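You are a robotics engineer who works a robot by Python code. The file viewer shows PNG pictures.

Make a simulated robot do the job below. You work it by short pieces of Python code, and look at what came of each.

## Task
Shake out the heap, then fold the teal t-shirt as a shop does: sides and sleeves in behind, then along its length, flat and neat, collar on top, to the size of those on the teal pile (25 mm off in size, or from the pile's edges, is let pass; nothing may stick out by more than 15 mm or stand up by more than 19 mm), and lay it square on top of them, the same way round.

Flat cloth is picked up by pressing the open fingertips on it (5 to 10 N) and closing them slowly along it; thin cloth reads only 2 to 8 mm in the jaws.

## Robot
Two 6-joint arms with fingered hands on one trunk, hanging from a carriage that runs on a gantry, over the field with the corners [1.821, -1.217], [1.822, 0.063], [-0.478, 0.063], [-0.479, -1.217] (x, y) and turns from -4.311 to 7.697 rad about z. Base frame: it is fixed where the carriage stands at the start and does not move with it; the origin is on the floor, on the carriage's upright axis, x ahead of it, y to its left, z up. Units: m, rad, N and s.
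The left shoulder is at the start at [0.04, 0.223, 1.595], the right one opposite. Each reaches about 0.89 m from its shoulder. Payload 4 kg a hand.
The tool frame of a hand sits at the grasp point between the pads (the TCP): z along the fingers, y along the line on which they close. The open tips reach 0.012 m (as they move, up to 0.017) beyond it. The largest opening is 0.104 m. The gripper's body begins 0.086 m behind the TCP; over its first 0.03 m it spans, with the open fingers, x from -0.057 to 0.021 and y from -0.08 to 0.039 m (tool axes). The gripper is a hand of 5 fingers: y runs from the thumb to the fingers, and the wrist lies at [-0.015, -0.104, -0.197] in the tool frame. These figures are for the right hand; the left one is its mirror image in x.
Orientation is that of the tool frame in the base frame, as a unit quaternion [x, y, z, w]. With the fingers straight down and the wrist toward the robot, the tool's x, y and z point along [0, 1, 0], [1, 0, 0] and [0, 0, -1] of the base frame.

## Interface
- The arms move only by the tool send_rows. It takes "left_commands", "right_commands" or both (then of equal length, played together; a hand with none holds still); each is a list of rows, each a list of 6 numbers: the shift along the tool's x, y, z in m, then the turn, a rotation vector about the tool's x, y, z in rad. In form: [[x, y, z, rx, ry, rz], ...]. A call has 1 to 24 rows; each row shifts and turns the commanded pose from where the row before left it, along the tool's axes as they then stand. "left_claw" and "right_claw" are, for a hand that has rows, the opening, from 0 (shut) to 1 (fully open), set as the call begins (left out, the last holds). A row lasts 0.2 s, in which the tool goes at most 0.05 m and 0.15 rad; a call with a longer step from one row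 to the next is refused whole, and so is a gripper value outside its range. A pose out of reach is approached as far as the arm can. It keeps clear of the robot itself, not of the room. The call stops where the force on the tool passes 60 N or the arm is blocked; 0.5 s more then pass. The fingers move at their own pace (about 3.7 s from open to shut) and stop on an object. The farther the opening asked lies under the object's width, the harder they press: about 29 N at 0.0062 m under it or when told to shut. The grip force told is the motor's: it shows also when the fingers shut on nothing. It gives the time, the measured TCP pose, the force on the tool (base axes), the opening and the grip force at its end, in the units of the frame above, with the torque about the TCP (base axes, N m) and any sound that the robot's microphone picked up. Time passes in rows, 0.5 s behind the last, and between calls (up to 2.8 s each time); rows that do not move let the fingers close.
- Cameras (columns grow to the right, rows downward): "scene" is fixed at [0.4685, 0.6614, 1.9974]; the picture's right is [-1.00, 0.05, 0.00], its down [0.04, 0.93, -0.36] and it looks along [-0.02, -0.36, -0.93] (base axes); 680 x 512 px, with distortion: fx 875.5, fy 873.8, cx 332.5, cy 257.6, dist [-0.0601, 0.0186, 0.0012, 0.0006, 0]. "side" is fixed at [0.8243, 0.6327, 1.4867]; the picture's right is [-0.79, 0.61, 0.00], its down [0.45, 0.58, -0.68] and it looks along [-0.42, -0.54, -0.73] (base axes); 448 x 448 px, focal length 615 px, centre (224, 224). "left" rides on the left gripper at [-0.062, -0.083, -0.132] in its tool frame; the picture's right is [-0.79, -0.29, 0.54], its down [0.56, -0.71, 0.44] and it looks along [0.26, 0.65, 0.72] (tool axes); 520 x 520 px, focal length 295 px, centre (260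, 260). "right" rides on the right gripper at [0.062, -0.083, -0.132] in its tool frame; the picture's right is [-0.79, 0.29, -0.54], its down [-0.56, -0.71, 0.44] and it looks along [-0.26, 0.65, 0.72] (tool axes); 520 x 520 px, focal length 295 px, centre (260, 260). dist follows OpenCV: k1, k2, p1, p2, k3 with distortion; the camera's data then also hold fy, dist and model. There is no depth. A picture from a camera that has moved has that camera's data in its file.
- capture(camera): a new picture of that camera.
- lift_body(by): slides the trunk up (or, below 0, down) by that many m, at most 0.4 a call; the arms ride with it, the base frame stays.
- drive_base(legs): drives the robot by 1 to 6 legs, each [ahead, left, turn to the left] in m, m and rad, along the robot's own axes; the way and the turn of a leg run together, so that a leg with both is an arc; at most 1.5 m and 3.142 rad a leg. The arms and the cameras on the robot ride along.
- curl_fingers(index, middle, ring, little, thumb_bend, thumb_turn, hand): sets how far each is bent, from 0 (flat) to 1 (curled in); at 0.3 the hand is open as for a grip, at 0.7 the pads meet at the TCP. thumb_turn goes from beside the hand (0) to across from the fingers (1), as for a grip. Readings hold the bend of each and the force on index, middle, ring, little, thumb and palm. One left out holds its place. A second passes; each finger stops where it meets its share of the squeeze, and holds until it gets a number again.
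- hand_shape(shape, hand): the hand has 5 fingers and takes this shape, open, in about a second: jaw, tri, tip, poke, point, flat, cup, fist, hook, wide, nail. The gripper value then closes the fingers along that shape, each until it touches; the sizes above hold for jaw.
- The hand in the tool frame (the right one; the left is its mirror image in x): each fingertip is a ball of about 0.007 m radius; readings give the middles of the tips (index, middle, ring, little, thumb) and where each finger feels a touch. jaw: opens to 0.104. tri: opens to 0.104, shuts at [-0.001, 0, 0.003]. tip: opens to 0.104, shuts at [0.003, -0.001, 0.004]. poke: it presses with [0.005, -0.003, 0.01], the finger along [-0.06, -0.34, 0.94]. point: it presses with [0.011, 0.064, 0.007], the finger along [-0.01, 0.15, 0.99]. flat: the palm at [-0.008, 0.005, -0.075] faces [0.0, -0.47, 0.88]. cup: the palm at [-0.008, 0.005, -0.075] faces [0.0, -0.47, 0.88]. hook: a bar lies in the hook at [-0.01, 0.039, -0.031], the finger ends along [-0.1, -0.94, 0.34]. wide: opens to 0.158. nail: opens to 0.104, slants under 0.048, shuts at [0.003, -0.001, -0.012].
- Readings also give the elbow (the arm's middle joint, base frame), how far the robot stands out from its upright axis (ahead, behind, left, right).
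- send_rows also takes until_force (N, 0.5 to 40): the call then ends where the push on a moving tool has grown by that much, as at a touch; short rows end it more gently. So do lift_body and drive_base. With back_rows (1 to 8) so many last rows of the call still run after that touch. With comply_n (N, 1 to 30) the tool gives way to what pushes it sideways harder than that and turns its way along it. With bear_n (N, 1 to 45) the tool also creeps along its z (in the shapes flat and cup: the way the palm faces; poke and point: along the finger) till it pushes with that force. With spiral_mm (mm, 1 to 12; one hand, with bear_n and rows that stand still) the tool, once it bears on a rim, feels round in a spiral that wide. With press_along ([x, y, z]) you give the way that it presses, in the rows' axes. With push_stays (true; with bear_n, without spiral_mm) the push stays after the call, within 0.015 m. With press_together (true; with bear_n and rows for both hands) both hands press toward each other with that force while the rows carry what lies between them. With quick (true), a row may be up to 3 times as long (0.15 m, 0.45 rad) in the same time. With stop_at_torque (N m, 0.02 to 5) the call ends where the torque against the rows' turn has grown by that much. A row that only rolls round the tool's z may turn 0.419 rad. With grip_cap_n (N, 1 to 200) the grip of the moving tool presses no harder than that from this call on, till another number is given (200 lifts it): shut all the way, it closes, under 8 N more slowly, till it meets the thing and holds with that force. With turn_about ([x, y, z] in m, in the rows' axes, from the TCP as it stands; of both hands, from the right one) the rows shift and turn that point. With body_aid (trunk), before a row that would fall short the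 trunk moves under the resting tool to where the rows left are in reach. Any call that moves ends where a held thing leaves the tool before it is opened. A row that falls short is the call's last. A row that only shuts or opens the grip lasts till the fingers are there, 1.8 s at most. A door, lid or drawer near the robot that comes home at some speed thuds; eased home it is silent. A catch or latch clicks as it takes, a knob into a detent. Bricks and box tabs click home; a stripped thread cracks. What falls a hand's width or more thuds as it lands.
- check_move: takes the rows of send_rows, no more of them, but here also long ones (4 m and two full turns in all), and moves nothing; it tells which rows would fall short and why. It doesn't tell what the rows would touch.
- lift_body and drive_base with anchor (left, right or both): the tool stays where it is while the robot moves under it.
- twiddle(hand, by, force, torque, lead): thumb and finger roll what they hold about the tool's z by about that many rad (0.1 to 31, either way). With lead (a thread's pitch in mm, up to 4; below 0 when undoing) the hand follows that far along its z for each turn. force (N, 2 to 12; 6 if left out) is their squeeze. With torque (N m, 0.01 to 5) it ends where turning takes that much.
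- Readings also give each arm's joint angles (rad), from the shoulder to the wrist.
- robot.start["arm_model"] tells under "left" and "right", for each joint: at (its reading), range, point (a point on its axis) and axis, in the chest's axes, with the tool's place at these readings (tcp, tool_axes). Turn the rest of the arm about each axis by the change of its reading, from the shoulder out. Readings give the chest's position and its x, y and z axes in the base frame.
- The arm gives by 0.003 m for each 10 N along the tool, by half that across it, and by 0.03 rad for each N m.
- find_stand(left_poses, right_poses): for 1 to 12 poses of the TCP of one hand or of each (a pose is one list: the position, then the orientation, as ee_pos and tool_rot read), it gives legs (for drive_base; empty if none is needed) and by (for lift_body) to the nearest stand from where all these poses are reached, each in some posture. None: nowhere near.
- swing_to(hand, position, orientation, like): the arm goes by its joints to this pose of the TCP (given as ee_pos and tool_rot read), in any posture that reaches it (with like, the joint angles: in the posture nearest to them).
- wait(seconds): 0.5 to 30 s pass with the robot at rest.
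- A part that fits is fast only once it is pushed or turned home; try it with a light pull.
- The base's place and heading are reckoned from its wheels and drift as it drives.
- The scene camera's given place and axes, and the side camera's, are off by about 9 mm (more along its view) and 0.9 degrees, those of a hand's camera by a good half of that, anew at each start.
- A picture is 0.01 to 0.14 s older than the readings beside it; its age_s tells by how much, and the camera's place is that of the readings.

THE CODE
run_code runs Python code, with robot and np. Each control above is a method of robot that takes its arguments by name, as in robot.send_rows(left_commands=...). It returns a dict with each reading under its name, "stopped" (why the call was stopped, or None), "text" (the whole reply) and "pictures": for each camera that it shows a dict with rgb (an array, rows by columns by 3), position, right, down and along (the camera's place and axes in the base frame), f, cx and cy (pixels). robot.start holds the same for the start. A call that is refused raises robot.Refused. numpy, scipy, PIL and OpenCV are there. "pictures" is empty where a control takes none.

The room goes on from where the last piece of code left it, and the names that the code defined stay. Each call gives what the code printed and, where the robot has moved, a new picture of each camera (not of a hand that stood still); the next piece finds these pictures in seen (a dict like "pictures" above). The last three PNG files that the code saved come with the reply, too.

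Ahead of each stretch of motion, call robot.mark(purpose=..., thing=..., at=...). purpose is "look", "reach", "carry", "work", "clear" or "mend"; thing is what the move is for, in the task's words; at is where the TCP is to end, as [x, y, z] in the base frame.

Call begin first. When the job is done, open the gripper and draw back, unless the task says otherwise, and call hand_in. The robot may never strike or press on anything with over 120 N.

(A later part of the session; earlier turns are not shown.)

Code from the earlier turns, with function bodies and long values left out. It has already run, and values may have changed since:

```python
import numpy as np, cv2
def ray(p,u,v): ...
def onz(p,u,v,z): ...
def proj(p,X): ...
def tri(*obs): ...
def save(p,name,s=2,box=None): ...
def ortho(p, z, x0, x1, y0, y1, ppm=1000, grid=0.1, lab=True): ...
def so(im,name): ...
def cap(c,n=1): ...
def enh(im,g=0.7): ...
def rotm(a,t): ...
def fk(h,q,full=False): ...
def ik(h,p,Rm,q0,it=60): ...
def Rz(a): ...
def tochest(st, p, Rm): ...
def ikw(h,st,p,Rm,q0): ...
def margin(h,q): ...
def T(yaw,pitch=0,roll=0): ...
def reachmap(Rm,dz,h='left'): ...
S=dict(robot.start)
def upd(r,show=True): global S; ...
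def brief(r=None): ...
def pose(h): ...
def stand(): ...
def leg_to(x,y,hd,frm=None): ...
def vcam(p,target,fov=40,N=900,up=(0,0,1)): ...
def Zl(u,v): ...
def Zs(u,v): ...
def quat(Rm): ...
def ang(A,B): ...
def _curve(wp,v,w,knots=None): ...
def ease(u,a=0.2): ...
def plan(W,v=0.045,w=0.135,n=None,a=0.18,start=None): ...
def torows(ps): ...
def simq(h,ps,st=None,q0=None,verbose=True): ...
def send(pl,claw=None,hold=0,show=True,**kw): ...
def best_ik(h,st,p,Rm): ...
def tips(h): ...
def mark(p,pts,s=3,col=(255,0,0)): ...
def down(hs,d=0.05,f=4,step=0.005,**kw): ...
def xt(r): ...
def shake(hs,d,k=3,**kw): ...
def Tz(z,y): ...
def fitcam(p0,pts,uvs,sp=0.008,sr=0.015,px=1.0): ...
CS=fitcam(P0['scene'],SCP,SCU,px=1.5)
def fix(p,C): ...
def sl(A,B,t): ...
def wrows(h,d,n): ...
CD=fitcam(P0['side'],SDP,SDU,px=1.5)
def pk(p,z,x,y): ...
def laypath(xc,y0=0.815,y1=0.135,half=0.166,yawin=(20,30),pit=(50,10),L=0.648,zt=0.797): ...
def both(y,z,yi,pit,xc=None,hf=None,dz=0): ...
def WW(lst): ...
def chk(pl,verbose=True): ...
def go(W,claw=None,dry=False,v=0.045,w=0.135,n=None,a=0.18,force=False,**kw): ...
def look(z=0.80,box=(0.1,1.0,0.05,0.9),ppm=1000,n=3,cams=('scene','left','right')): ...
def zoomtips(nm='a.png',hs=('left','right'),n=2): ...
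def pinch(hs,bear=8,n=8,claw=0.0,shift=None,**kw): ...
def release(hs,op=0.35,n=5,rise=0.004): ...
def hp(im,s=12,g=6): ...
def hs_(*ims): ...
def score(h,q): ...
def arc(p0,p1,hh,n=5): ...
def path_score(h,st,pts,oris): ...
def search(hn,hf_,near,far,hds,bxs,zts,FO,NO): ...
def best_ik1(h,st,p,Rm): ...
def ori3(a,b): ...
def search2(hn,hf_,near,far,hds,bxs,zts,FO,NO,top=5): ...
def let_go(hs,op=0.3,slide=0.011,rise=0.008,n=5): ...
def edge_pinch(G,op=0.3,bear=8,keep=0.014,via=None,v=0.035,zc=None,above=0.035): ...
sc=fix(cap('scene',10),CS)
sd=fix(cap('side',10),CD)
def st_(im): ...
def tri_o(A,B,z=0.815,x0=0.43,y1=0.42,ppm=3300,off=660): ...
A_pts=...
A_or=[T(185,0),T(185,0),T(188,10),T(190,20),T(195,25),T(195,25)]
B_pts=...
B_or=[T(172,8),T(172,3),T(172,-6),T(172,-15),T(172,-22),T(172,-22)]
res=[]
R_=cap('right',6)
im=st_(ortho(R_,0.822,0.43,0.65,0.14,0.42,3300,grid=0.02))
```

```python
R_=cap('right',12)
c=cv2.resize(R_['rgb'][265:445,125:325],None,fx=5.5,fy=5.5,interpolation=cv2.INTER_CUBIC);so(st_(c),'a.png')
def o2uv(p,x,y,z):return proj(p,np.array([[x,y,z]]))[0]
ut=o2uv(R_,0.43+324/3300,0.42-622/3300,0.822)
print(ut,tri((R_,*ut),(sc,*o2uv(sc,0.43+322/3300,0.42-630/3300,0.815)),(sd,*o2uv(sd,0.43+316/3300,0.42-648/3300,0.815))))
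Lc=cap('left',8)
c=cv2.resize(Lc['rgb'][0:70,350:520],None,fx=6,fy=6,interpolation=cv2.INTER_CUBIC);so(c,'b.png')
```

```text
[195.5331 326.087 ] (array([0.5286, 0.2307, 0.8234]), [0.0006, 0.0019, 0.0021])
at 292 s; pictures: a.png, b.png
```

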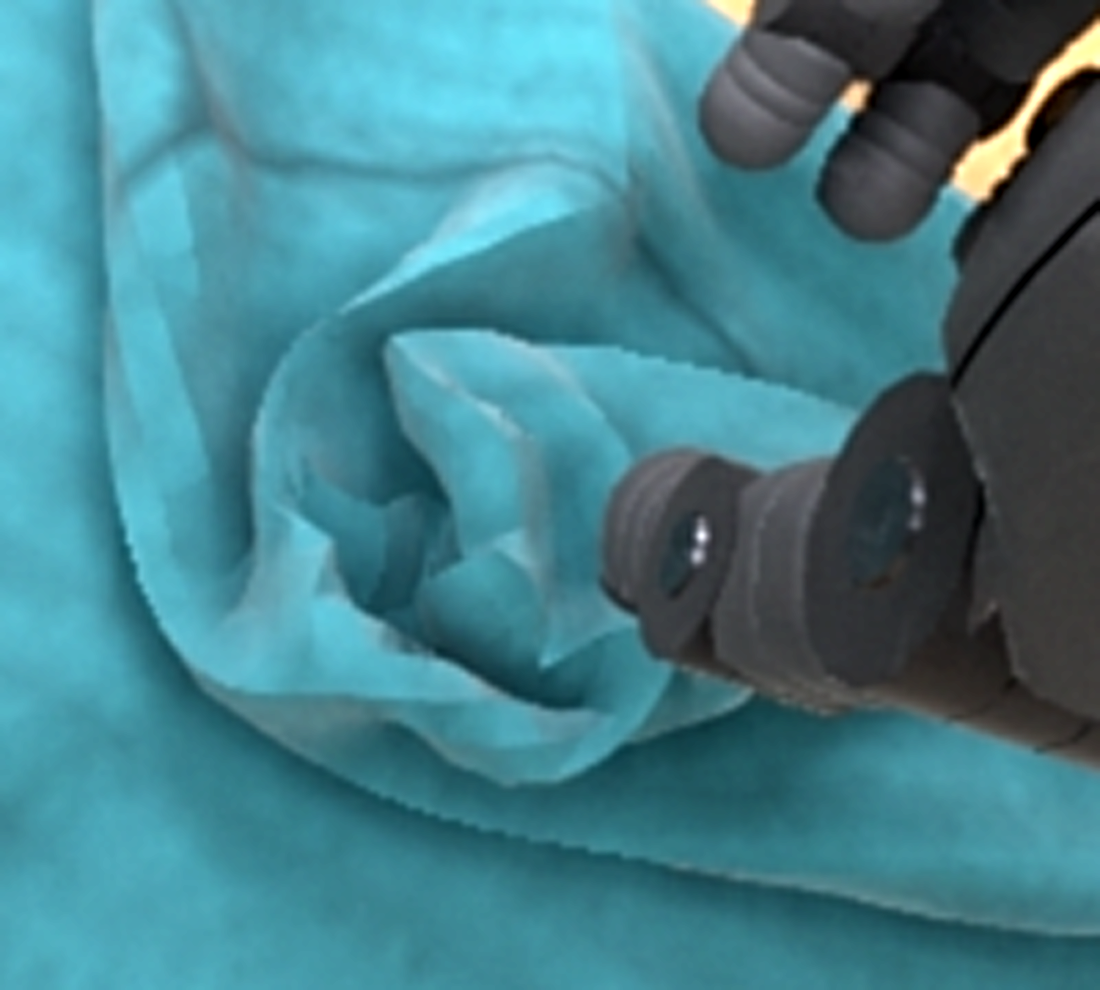

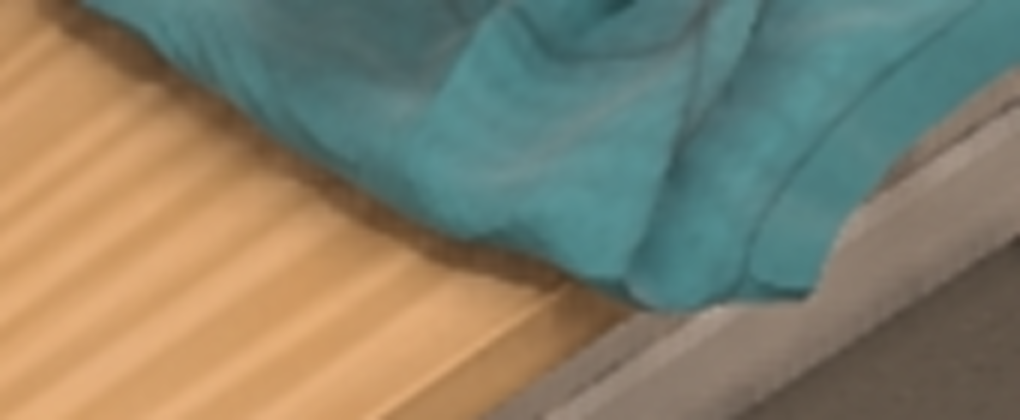

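```python
Rm=T(195,0)
go({'right':[(np.array([0.526,0.25,0.85]),Rm),(np.array([0.5255,0.25,0.8205]),Rm)]},claw={'right':0.26},v=0.025,a=0.3)
zoomtips('a.png',('right',));print(S['right_finger forces'])
d=pose('right')[1][:,1]*0.008
upd(robot.send_rows(right_commands=wrows('right',d,5)+[[0.]*6]*2,right_claw=0.0))
f=np.array(S['right_fingertips']);print(f[[0,1,4],1],S['right_finger forces'])
zoomtips('b.png',('right',))
```

```text
right rows 4 err 0.0000 margin 0.65 maxdq 0.17 q_end [ 0.3   0.25  0.    1.21  0.84 -1.26 -1.24]
  >> ["right joints allow a turn about the tool's z of: [3.316, -0.698]"]
t 292.8 stopped None base [0.6809, -0.3153, 2.365] chest z 1.4093
  left [0.1078, -0.293, 1.0888] F [0.0, -0.2, 0.1] w 0.0306 ff 0.0 q [-0.103, 1.147, 0.0, 2.173, 1.234, -1.164, -0.134]
  right [0.5258, 0.2507, 0.8206] F [0.3, -1.0, -0.2] w 0.0261 ff 0.0 q [0.298, 0.244, 0.0, 1.21, 0.834, -1.265, -1.236]
[0.1, 0.1, 0.1, 0.0, 0.0, 0.0]
t 294.7 stopped None base [0.6809, -0.3153, 2.365] chest z 1.4093
  left [0.1078, -0.2932, 1.0888] F [-0.2, -0.2, 0.1] w 0.0306 ff 0.0 q [-0.103, 1.147, 0.0, 2.173, 1.236, -1.164, -0.134]
  right [0.5176, 0.2492, 0.8208] F [0.7, -0.7, -0.4] w 0.0 ff 29.0 q [0.312, 0.229, 0.0, 1.197, 0.815, -1.262, -1.232]
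[ 0.0031  0.0045 -0.0082] [0.0, 0.1, 0.0, 0.1, 0.0, 0.1]
at 295 s; pictures: scene, right, side, a.png, b.png
```

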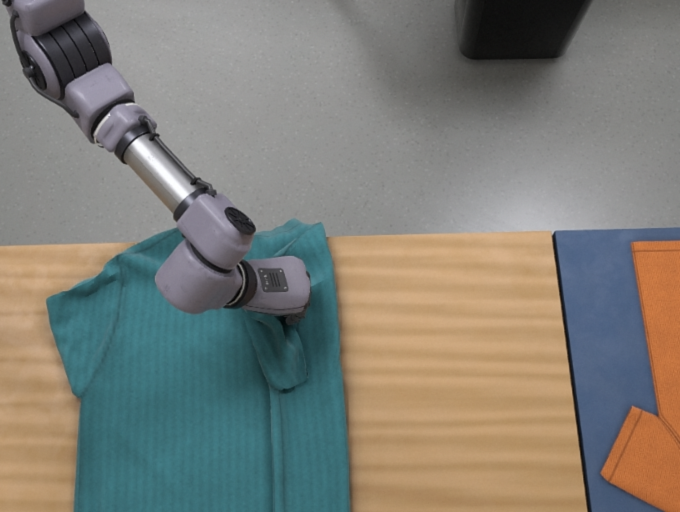

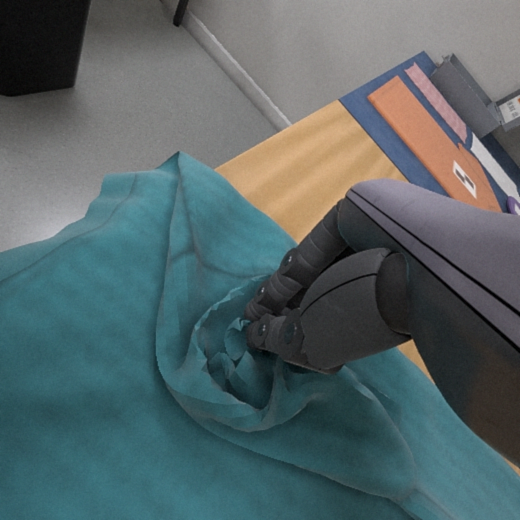

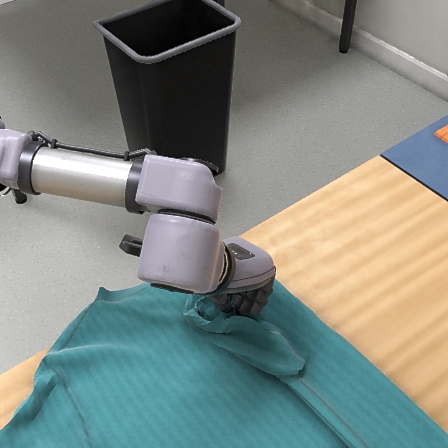

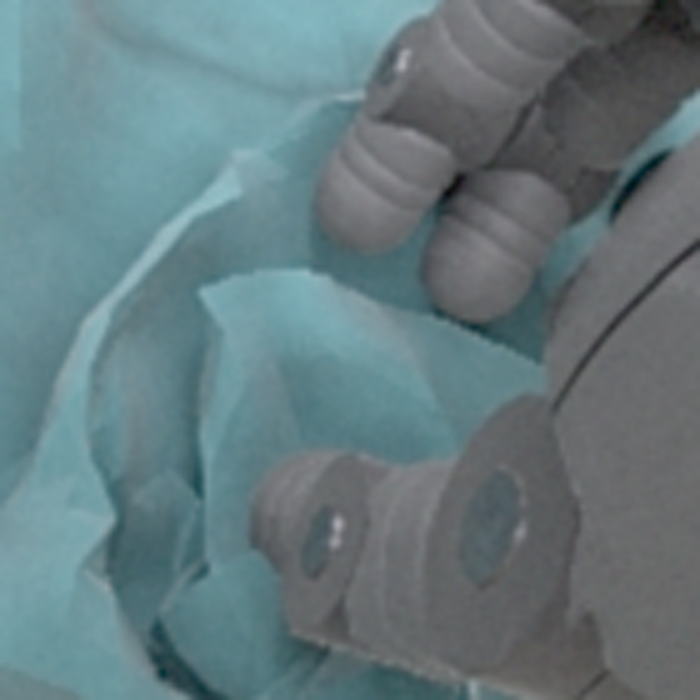

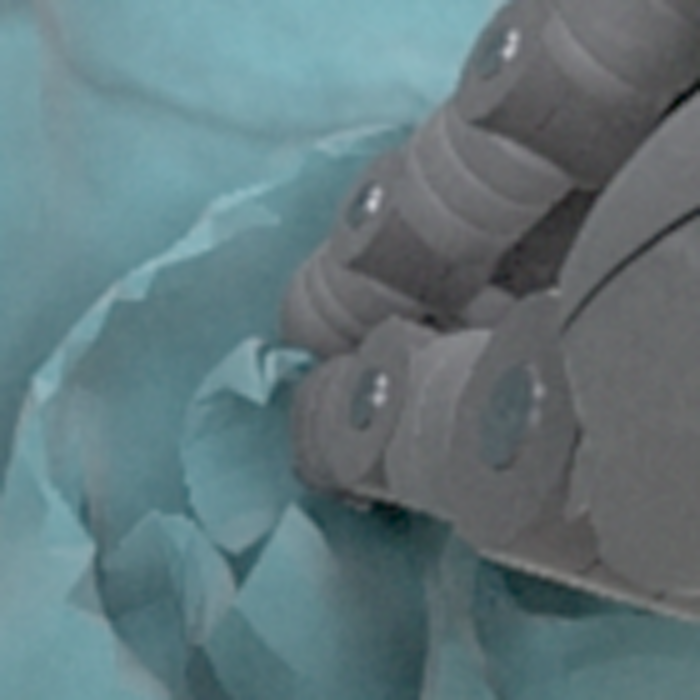

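```python
robot.mark(purpose='work',thing='pull the left sleeve of the teal t-shirt flat',at=[0.645,0.29,0.828])
go({'right':[(np.array([0.535,0.255,0.862]),T(195,4)),(np.array([0.575,0.267,0.878]),T(195,12)),(np.array([0.618,0.28,0.858]),T(195,20))]},v=0.025,a=0.2)
f=np.array(S['right_fingertips']);print(f[[0,1,4],1],S['right_finger forces'])
sc=fix(cap('scene',5),CS);R_=cap('right',5)
so(np.hstack([st_(ortho(sc,0.812,0.40,0.72,0.10,0.44,2000,grid=0.05)),st_(ortho(R_,0.812,0.40,0.72,0.10,0.44,2000,grid=0.05))]),'a.png')
```

```text
right rows 7 err 0.0001 margin 0.63 maxdq 0.19 q_end [ 0.16  0.6   0.    1.18  1.62 -1.22 -1.54]
  >> ["right joints allow a turn about the tool's z of: [4.189, -1.571]"]
t 297.3 stopped None base [0.6809, -0.3153, 2.365] chest z 1.4093
  left [0.1077, -0.2932, 1.0888] F [-0.2, -0.5, 0.4] w 0.0306 ff 0.1 q [-0.103, 1.147, 0.0, 2.173, 1.236, -1.164, -0.134]
  right [0.6185, 0.2801, 0.8576] F [0.2, -0.6, -1.5] w 0.0 ff 28.5 q [0.162, 0.602, 0.0, 1.18, 1.614, -1.222, -1.532]
[ 0.0031  0.0045 -0.0074] [0.0, 0.0, 0.1, 0.0, 0.1, 0.1]
at 299 s; pictures: scene, right, side, a.png
```

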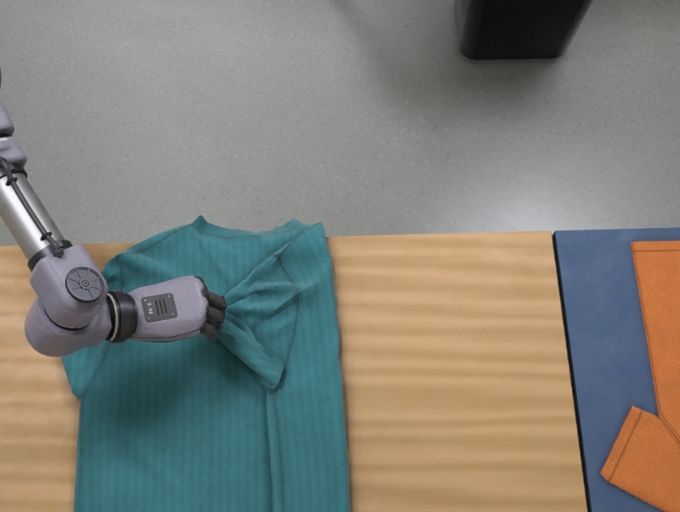

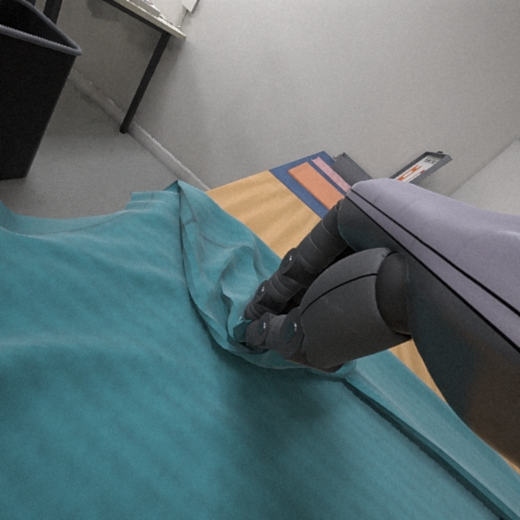

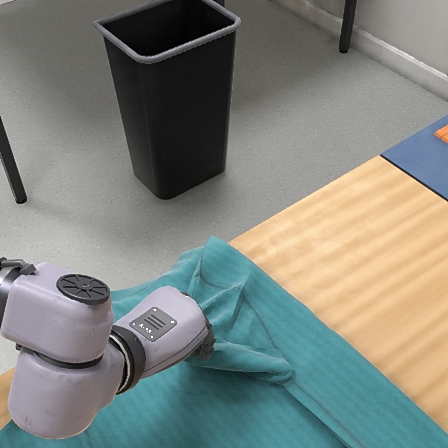

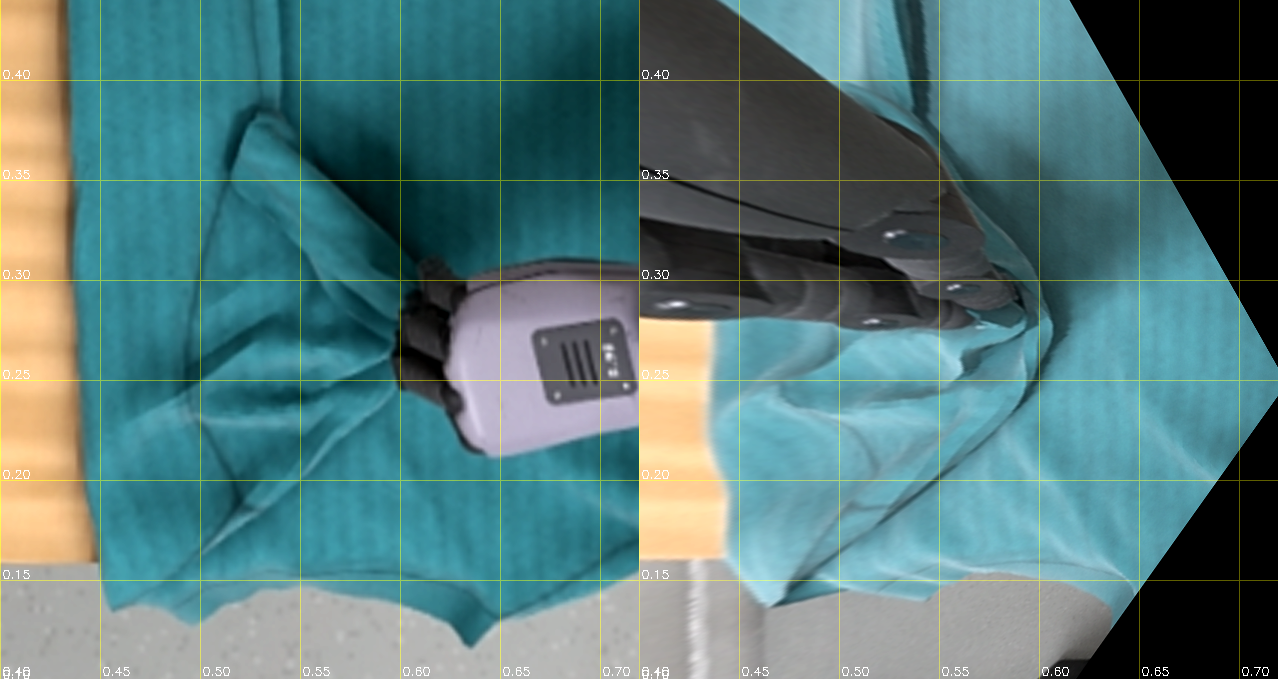

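```python
go({'right':[(np.array([0.643,0.294,0.845]),T(200,23)),(np.array([0.660,0.304,0.826]),T(203,25))]},v=0.02,a=0.2)
f=np.array(S['right_fingertips']);print(f[[0,1,4],1],S['right_finger forces'])
sc=fix(cap('scene',5),CS);R_=cap('right',5)
so(np.hstack([st_(ortho(sc,0.812,0.40,0.72,0.10,0.44,2000,grid=0.05)),st_(ortho(R_,0.812,0.40,0.72,0.10,0.44,2000,grid=0.05))]),'a.png')
```

```text
right rows 4 err 0.0250 margin 0.17 maxdq 0.48 q_end [ 0.66  0.57  0.    0.2   1.54 -1.55 -2.18]
CHECK: right hand would fall short: row 4 (row 4: the arm is stretched; short by 0.011 m and 0.017 rad; the last pose is in reach with the trunk moved by -0.15 m; with body_aid the robot looks for a place from which the rows are in reach)
right fingertips at the last pose, as now bent (base frame): [[0.658, 0.297, 0.824], [0.649, 0.31, 0.823], [0.65, 0.328, 0.826], [0.647, 0.345, 0.838], [0.664, 0.307, 0.82]]
Traceback (most recent call last):
  File "code112", line 1, in <module>
    go({'right':[(np.array([0.643,0.294,0.845]),T(200,23)),(np.array([0.660,0.304,0.826]),T(203,25))]},v=0.02,a=0.2)
    ~~^^^^^^^^^^^^^^^^^^^^^^^^^^^^^^^^^^^^^^^^^^^^^^^^^^^^^^^^^^^^^^^^^^^^^^^^^^^^^^^^^^^^^^^^^^^^^^^^^^^^^^^^^^^^^^
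  File "code49", line 14, in go
    if bad and not force: raise RuntimeError('out of reach')
                          ^^^^^^^^^^^^^^^^^^^^^^^^^^^^^^^^^^
RuntimeError: out of reach
at 299 s; pictures: scene, side
```

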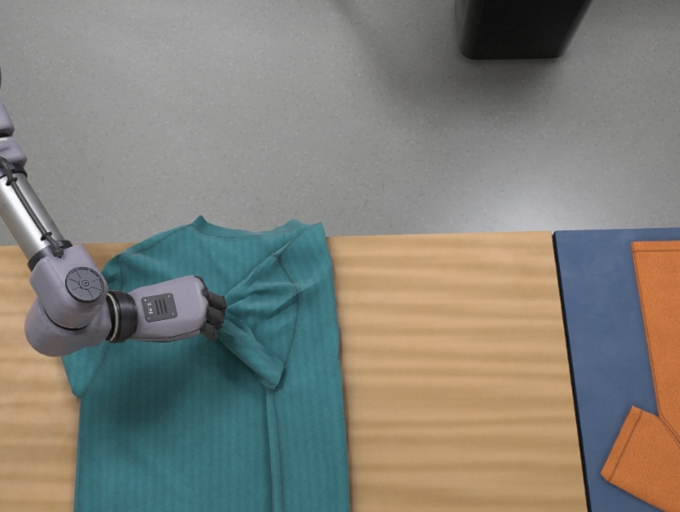

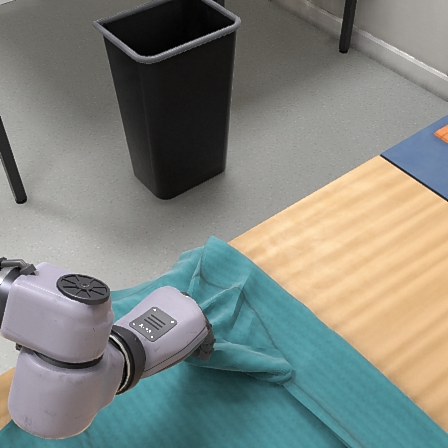

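```python
go({'right':[(np.array([0.642,0.293,0.845]),T(191,21)),(np.array([0.660,0.302,0.826]),T(187,22))]},v=0.02,a=0.2)
f=np.array(S['right_fingertips']);print(f[[0,1,4],1],S['right_finger forces'])
sc=fix(cap('scene',5),CS);R_=cap('right',5)
so(np.hstack([st_(ortho(sc,0.812,0.40,0.72,0.10,0.44,2000,grid=0.05)),st_(ortho(R_,0.812,0.40,0.72,0.10,0.44,2000,grid=0.05))]),'a.png')
```

```text
right rows 4 err 0.0000 margin 0.78 maxdq 0.08 q_end [ 0.18  0.64  0.    0.95  1.77 -1.16 -1.71]
  >> ["right joints allow a turn about the tool's z of: [4.363, -0.349]"]
t 300.0 stopped None base [0.6809, -0.3153, 2.365] chest z 1.4093
  left [0.1076, -0.2932, 1.0889] F [-0.3, -0.4, 0.3] w 0.0306 ff 0.1 q [-0.103, 1.147, 0.0, 2.173, 1.236, -1.164, -0.134]
  right [0.6598, 0.3016, 0.8257] F [0.4, -0.7, -1.4] w 0.0 ff 29.5 q [0.182, 0.635, 0.0, 0.948, 1.772, -1.162, -1.716]
[ 0.0031  0.0045 -0.0074] [0.1, 0.0, 0.0, 0.1, 0.0, 0.0]
at 300 s; pictures: scene, right, side, a.png
```

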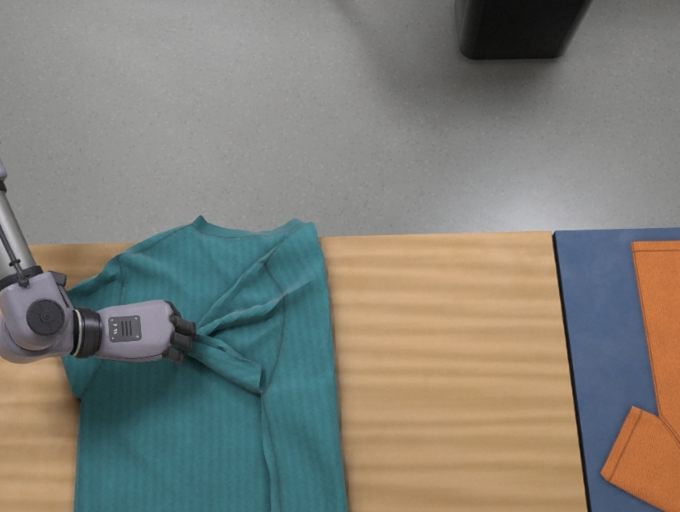

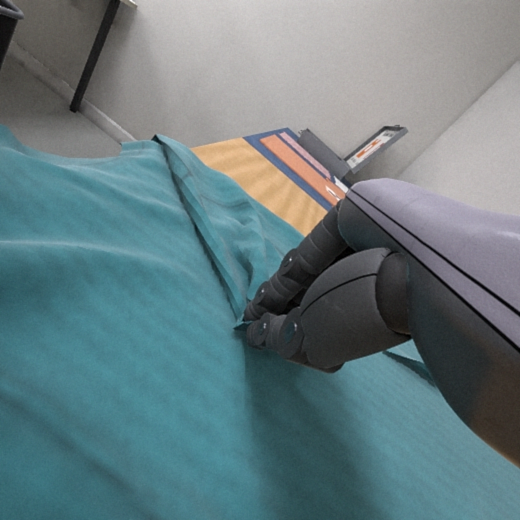

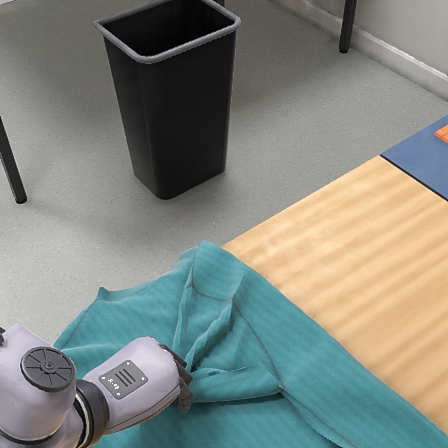

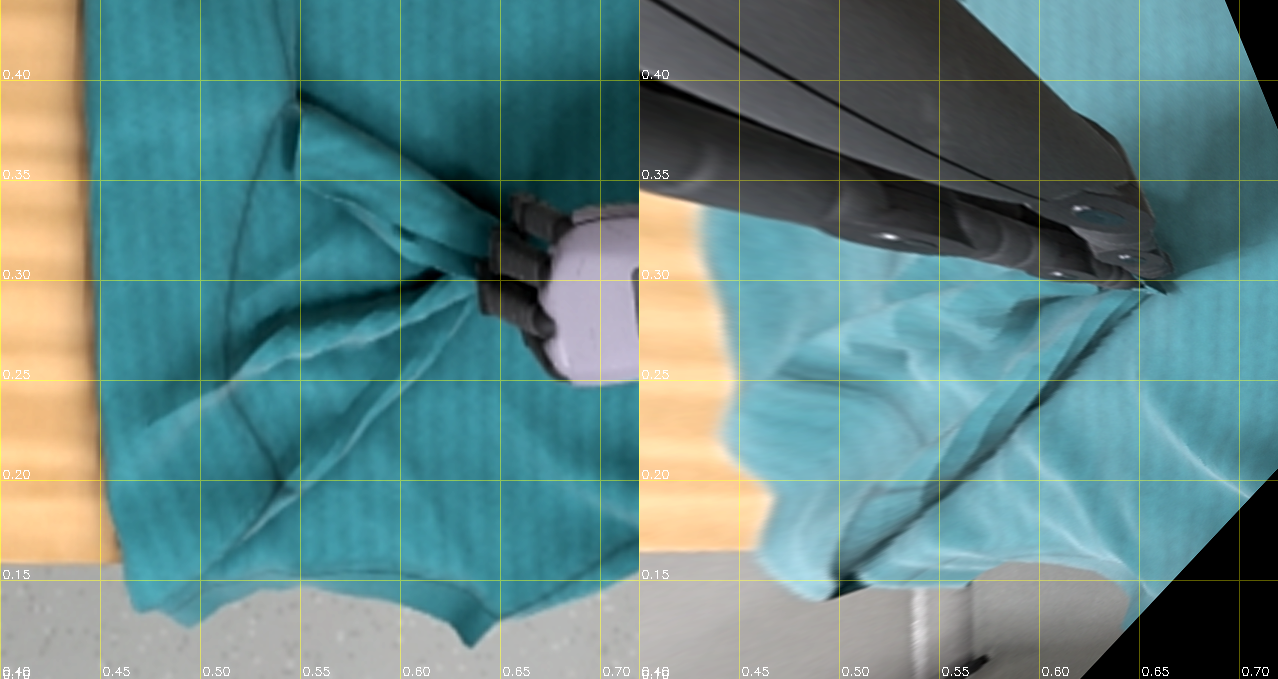

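```python
robot.mark(purpose='clear',thing='left sleeve of the teal t-shirt',at=[0.80,0.27,0.93])
upd(robot.send_rows(right_commands=wrows('right',np.array([-0.012,-0.004,-0.002]),2)),False)
upd(robot.send_rows(right_commands=wrows('right',np.array([0.004,0,0.004]),3)+wrows('right',np.array([0.022,0.006,0.004]),3),right_claw=0.32),False)
p,Rm=pose('right')
go({'right':[(p+[0.02,0.0,0.035],Rm),(np.array([0.78,0.275,0.92]),T(178,12)),(np.array([0.845,0.25,0.89]),T(172,8))]},v=0.04,a=0.25)
sc=fix(cap('scene',5),CS);R_=cap('right',5);sd=fix(cap('side',5),CD)
so(np.hstack([st_(ortho(sc,0.812,0.40,0.72,0.10,0.44,2000,grid=0.05)),st_(ortho(sd,0.812,0.40,0.72,0.10,0.44,2000,grid=0.05))]),'a.png')
im=enh(ortho(R_,0.806,0.68,0.92,0.12,0.42,3000,grid=0.02),0.7)
for t in tips('right'):
    cv2.circle(im,(int((t[0]-0.68)*3000),int((0.42-t[1])*3000)),21,(255,0,0),2)
so(im,'b.png')
```

```text
right rows 8 err 0.0001 margin 0.17 maxdq 0.29 q_end [-0.78  1.35  0.    1.56  2.69 -0.46 -1.79]
  >> ["right joints allow a turn about the tool's z of: [0.0, -2.269]"]
t 304.8 stopped None base [0.6809, -0.3153, 2.365] chest z 1.4093
  left [0.1076, -0.2931, 1.0889] F [-0.3, -0.6, -0.1] w 0.0306 ff 0.1 q [-0.103, 1.147, 0.0, 2.173, 1.236, -1.164, -0.134]
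  right [0.8456, 0.2502, 0.89] F [0.4, 0.0, -1.0] w 0.033 ff 0.1 q [-0.78, 1.358, 0.0, 1.555, 2.7, -0.459, -1.801]
at 305 s; pictures: scene, right, side, a.png, b.png
```

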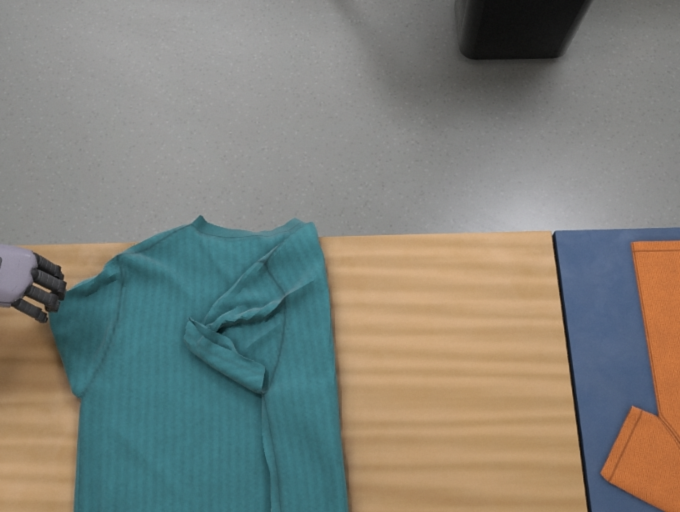

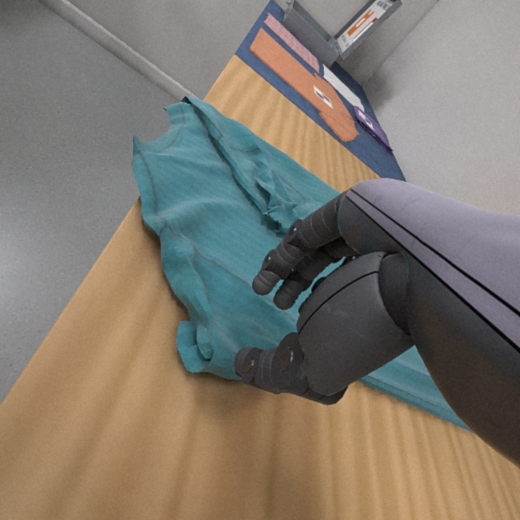

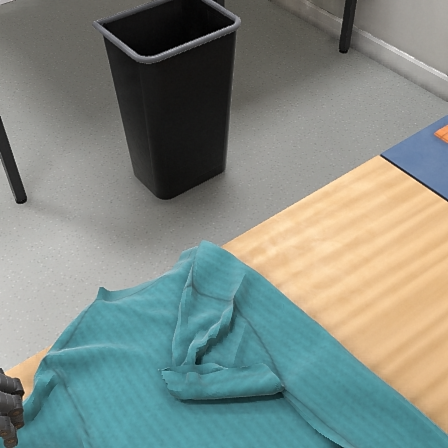

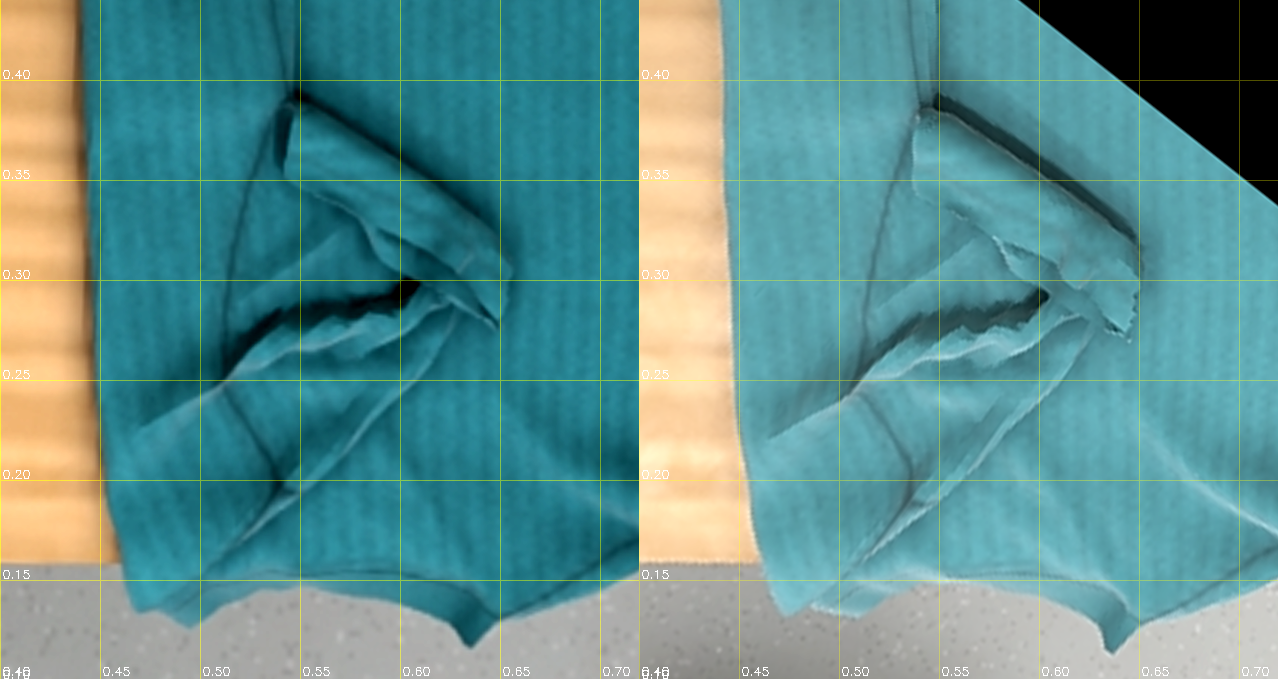

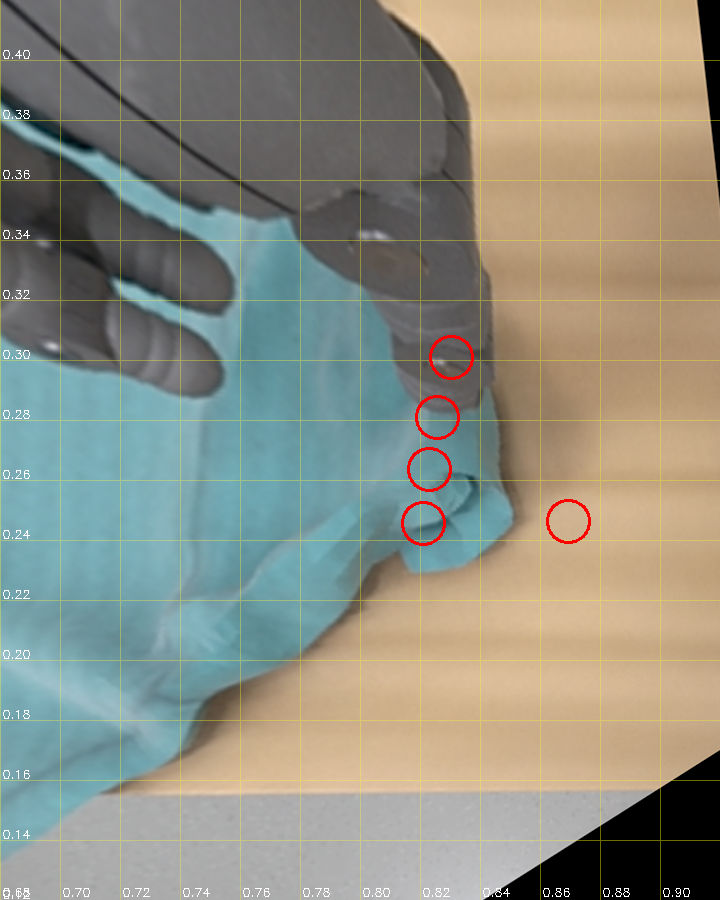

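```python
R_=cap('right',12)
c=cv2.resize(R_['rgb'][230:400,140:310],None,fx=6,fy=6,interpolation=cv2.INTER_CUBIC);so(enh(c,0.75),'a.png')
c=cv2.resize(R_['rgb'][85:255,150:320],None,fx=6,fy=6,interpolation=cv2.INTER_CUBIC);so(enh(c,0.75),'b.png')
sc=fix(cap('scene',8),CS)
so(enh(ortho(sc,0.806,0.68,0.92,0.12,0.42,3000,grid=0.02),0.7),'c.png')
```

```text
at 305 s; pictures: a.png, b.png, c.png
```

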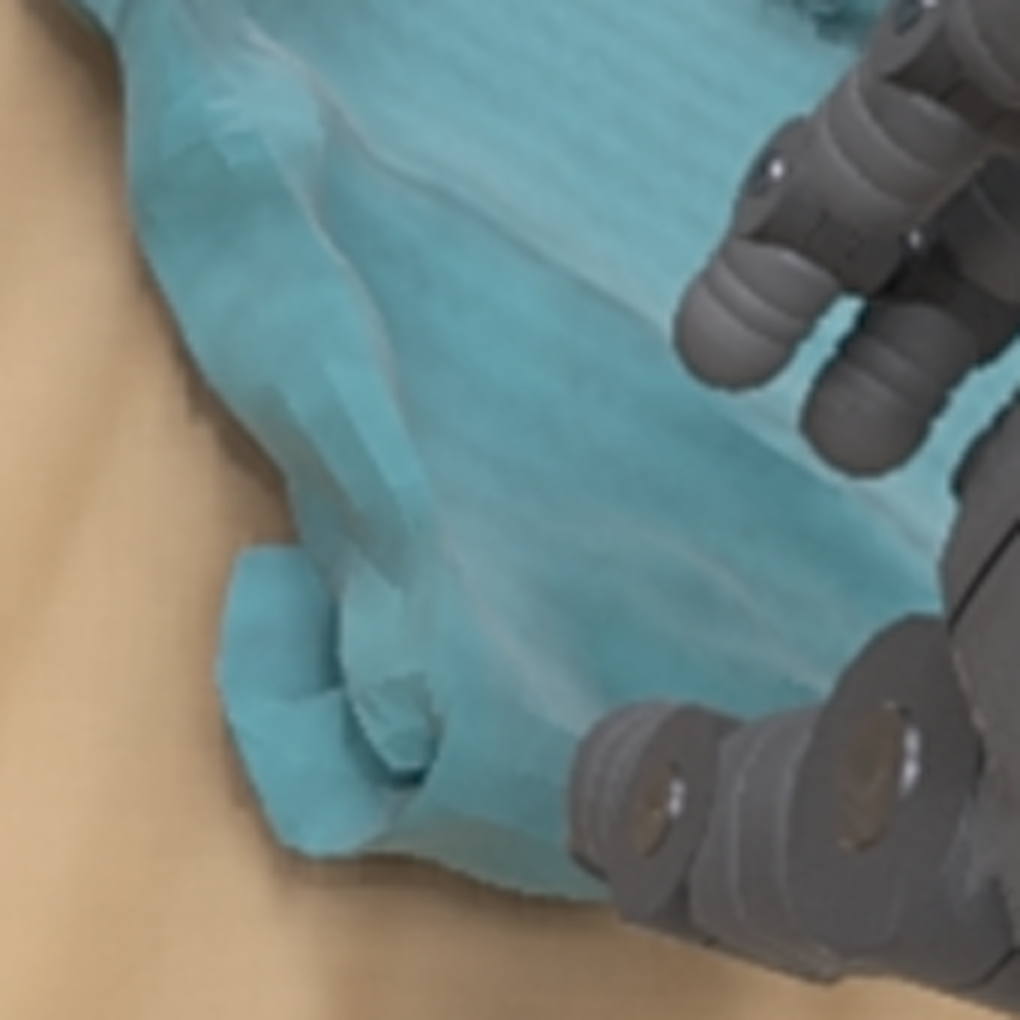

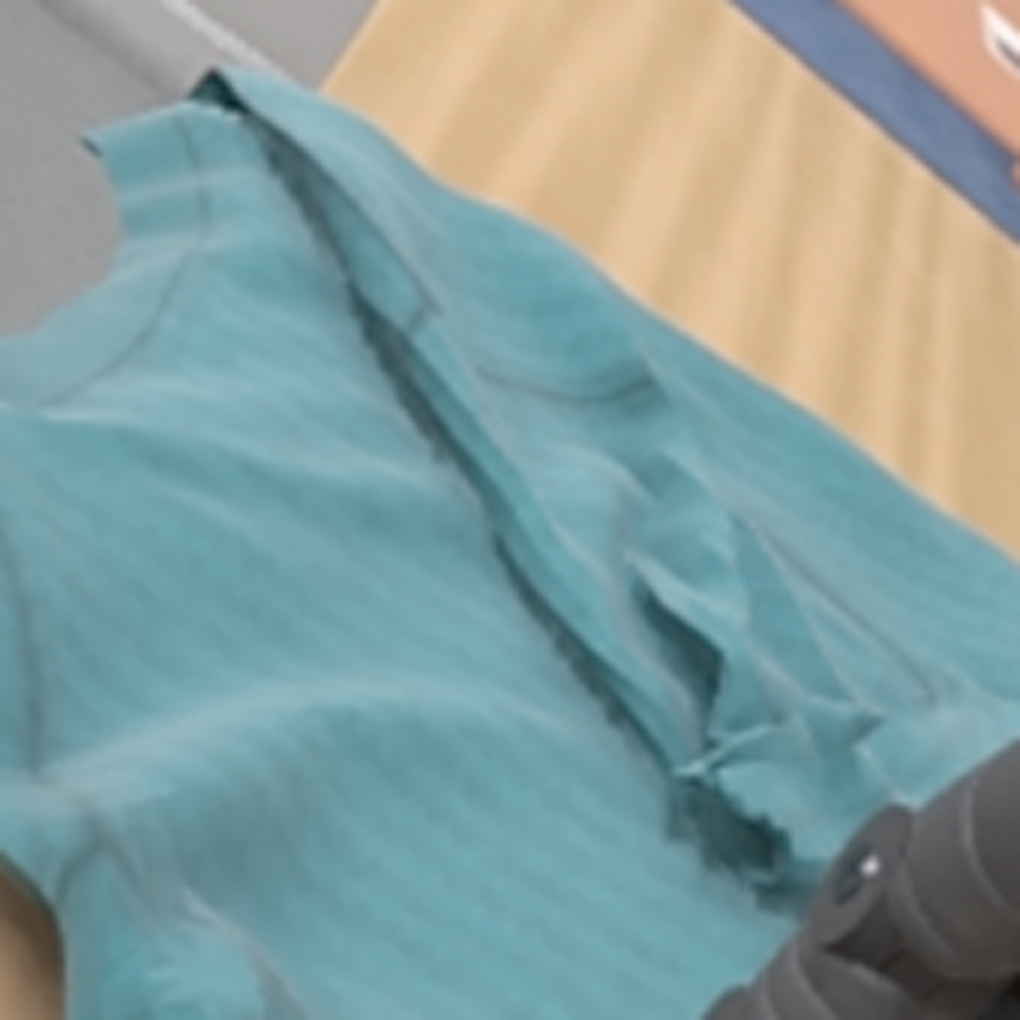

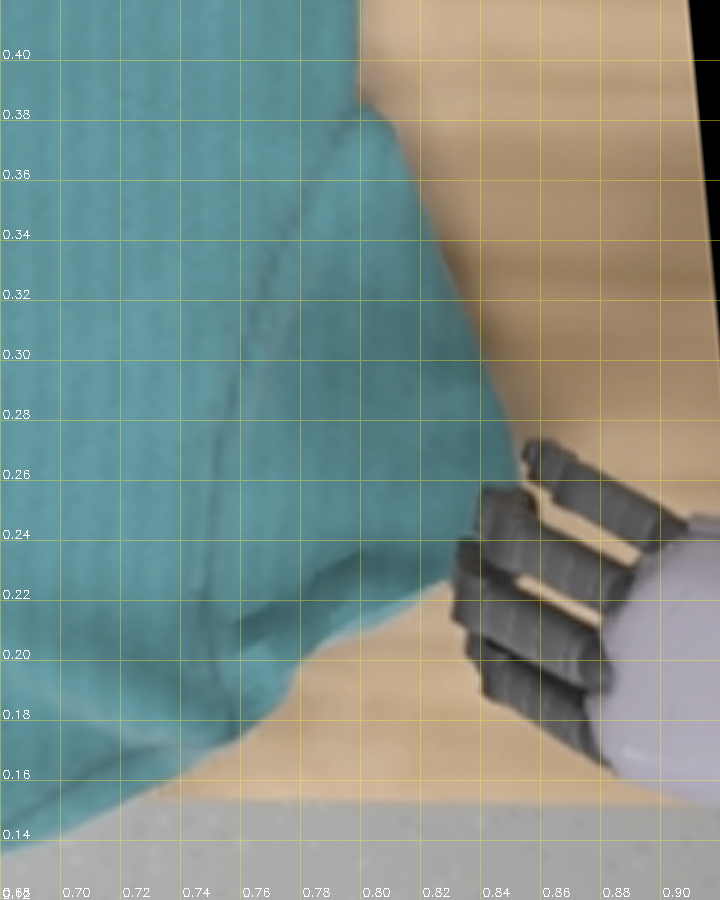

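```python
robot.mark(purpose='reach',thing='right sleeve of the teal t-shirt',at=[0.848,0.253,0.813])
ok=edge_pinch({'right':((0.849,0.254),T(172,9))},op=0.32,bear=7,keep=0.011,above=0,v=0.03)
print(ok)
zoomtips('a.png',('right',))
```

```text
right rows 4 err 0.0002 margin 0.16 maxdq 0.22 q_end [-0.47  0.98  0.    1.34  2.14 -0.69 -1.61]
t 306.7 stopped None base [0.6809, -0.3153, 2.365] chest z 1.4094
  left [0.108, -0.2929, 1.0888] F [-0.1, -0.2, 0.1] w 0.0306 ff 0.1 q [-0.103, 1.147, 0.0, 2.173, 1.234, -1.164, -0.134]
  right [0.8493, 0.2533, 0.8163] F [0.9, -0.7, 3.1] w 0.0333 ff 0.0 q [-0.466, 0.972, 0.0, 1.328, 2.149, -0.698, -1.623]
right ff [0.0, 0.0, 0.1, 0.0, 4.8, 0.0] tip y (i,m,t) [ 0.0233  0.024  -0.0248] z [0.8163 0.8169 0.8089]
t 308.9 stopped None base [0.6809, -0.3153, 2.365] chest z 1.4092
  left [0.108, -0.2927, 1.0886] F [-0.3, -0.1, -0.1] w 0.0306 ff 0.1 q [-0.103, 1.147, 0.0, 2.173, 1.236, -1.164, -0.134]
  right [0.8374, 0.2555, 0.815] F [1.1, 0.0, 4.6] w 0.0 ff 28.6 q [-0.443, 0.951, 0.0, 1.346, 2.084, -0.693, -1.574]
right ff [0.0, 0.0, 0.0, 0.1, 0.2, 0.1] tip y (i,m,t) [ 0.0031  0.0018 -0.0125] z [0.8112 0.8112 0.8094]
True
at 309 s; pictures: scene, right, side, a.png
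```

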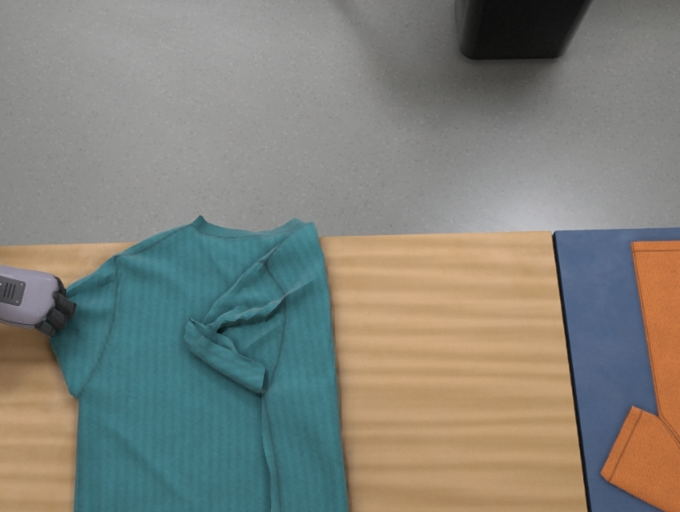

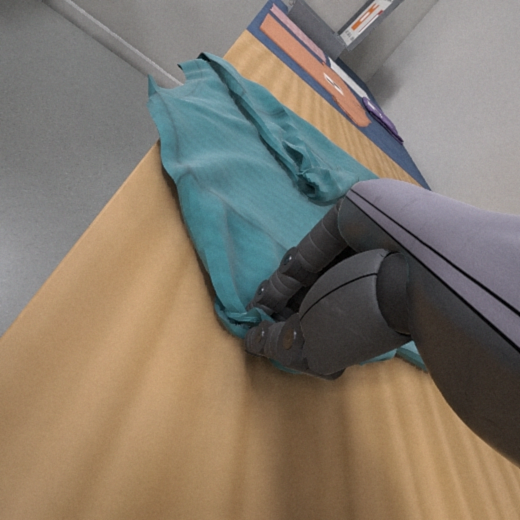

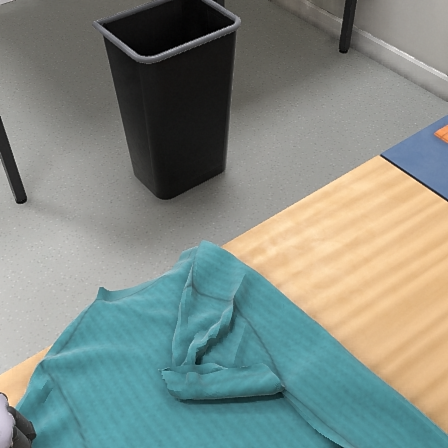

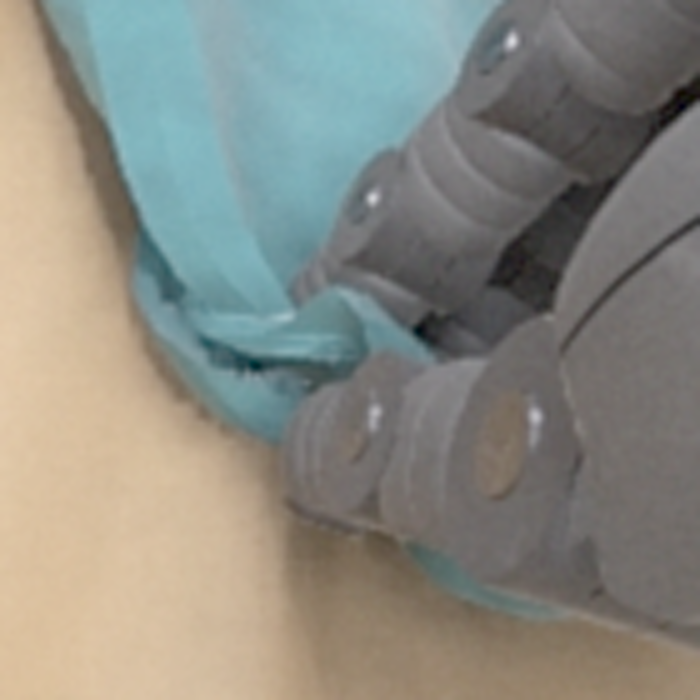

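```python
robot.mark(purpose='work',thing='fold the right sleeve of the teal t-shirt in',at=[0.585,0.25,0.835])
W={'right':[(np.array([0.826,0.255,0.86]),T(172,6)),(np.array([0.785,0.255,0.908]),T(172,2)),(np.array([0.71,0.255,0.932]),T(172,-6)),(np.array([0.645,0.253,0.912]),T(172,-14)),(np.array([0.603,0.252,0.862]),T(172,-20))]}
go(W,v=0.03,a=0.2)
f=np.array(S['right_fingertips']);print(f[[0,1,4],1],S['right_finger forces'])
sc=fix(cap('scene',5),CS);R_=cap('right',5);sd=fix(cap('side',5),CD)
so(np.hstack([enh(ortho(sc,0.808,0.40,0.85,0.08,0.55,1500,grid=0.05),0.7),enh(ortho(sd,0.808,0.40,0.85,0.08,0.55,1500,grid=0.05),0.7)]),'a.png')
so(enh(ortho(R_,0.808,0.40,0.85,0.08,0.55,1500,grid=0.05),0.7),'b.png')
```

```text
right rows 13 err 0.0001 margin 0.47 maxdq 0.33 q_end [ 0.17  0.25  0.    1.53  0.42 -1.46 -0.65]
  >> ["right joints allow a turn about the tool's z of: [2.967, -1.396]"]
t 312.1 stopped None base [0.6809, -0.3153, 2.365] chest z 1.4093
  left [0.1079, -0.2931, 1.0888] F [-0.2, -0.4, 0.2] w 0.0306 ff 0.0 q [-0.103, 1.147, 0.0, 2.173, 1.236, -1.164, -0.134]
  right [0.603, 0.2515, 0.8594] F [0.4, -0.3, -1.0] w 0.0 ff 28.9 q [0.169, 0.246, 0.0, 1.515, 0.424, -1.45, -0.651]
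[ 0.0014  0.0018 -0.012 ] [0.1, 0.1, 0.0, 0.1, 0.0, 0.0]
at 312 s; pictures: scene, right, side, a.png, b.png
```

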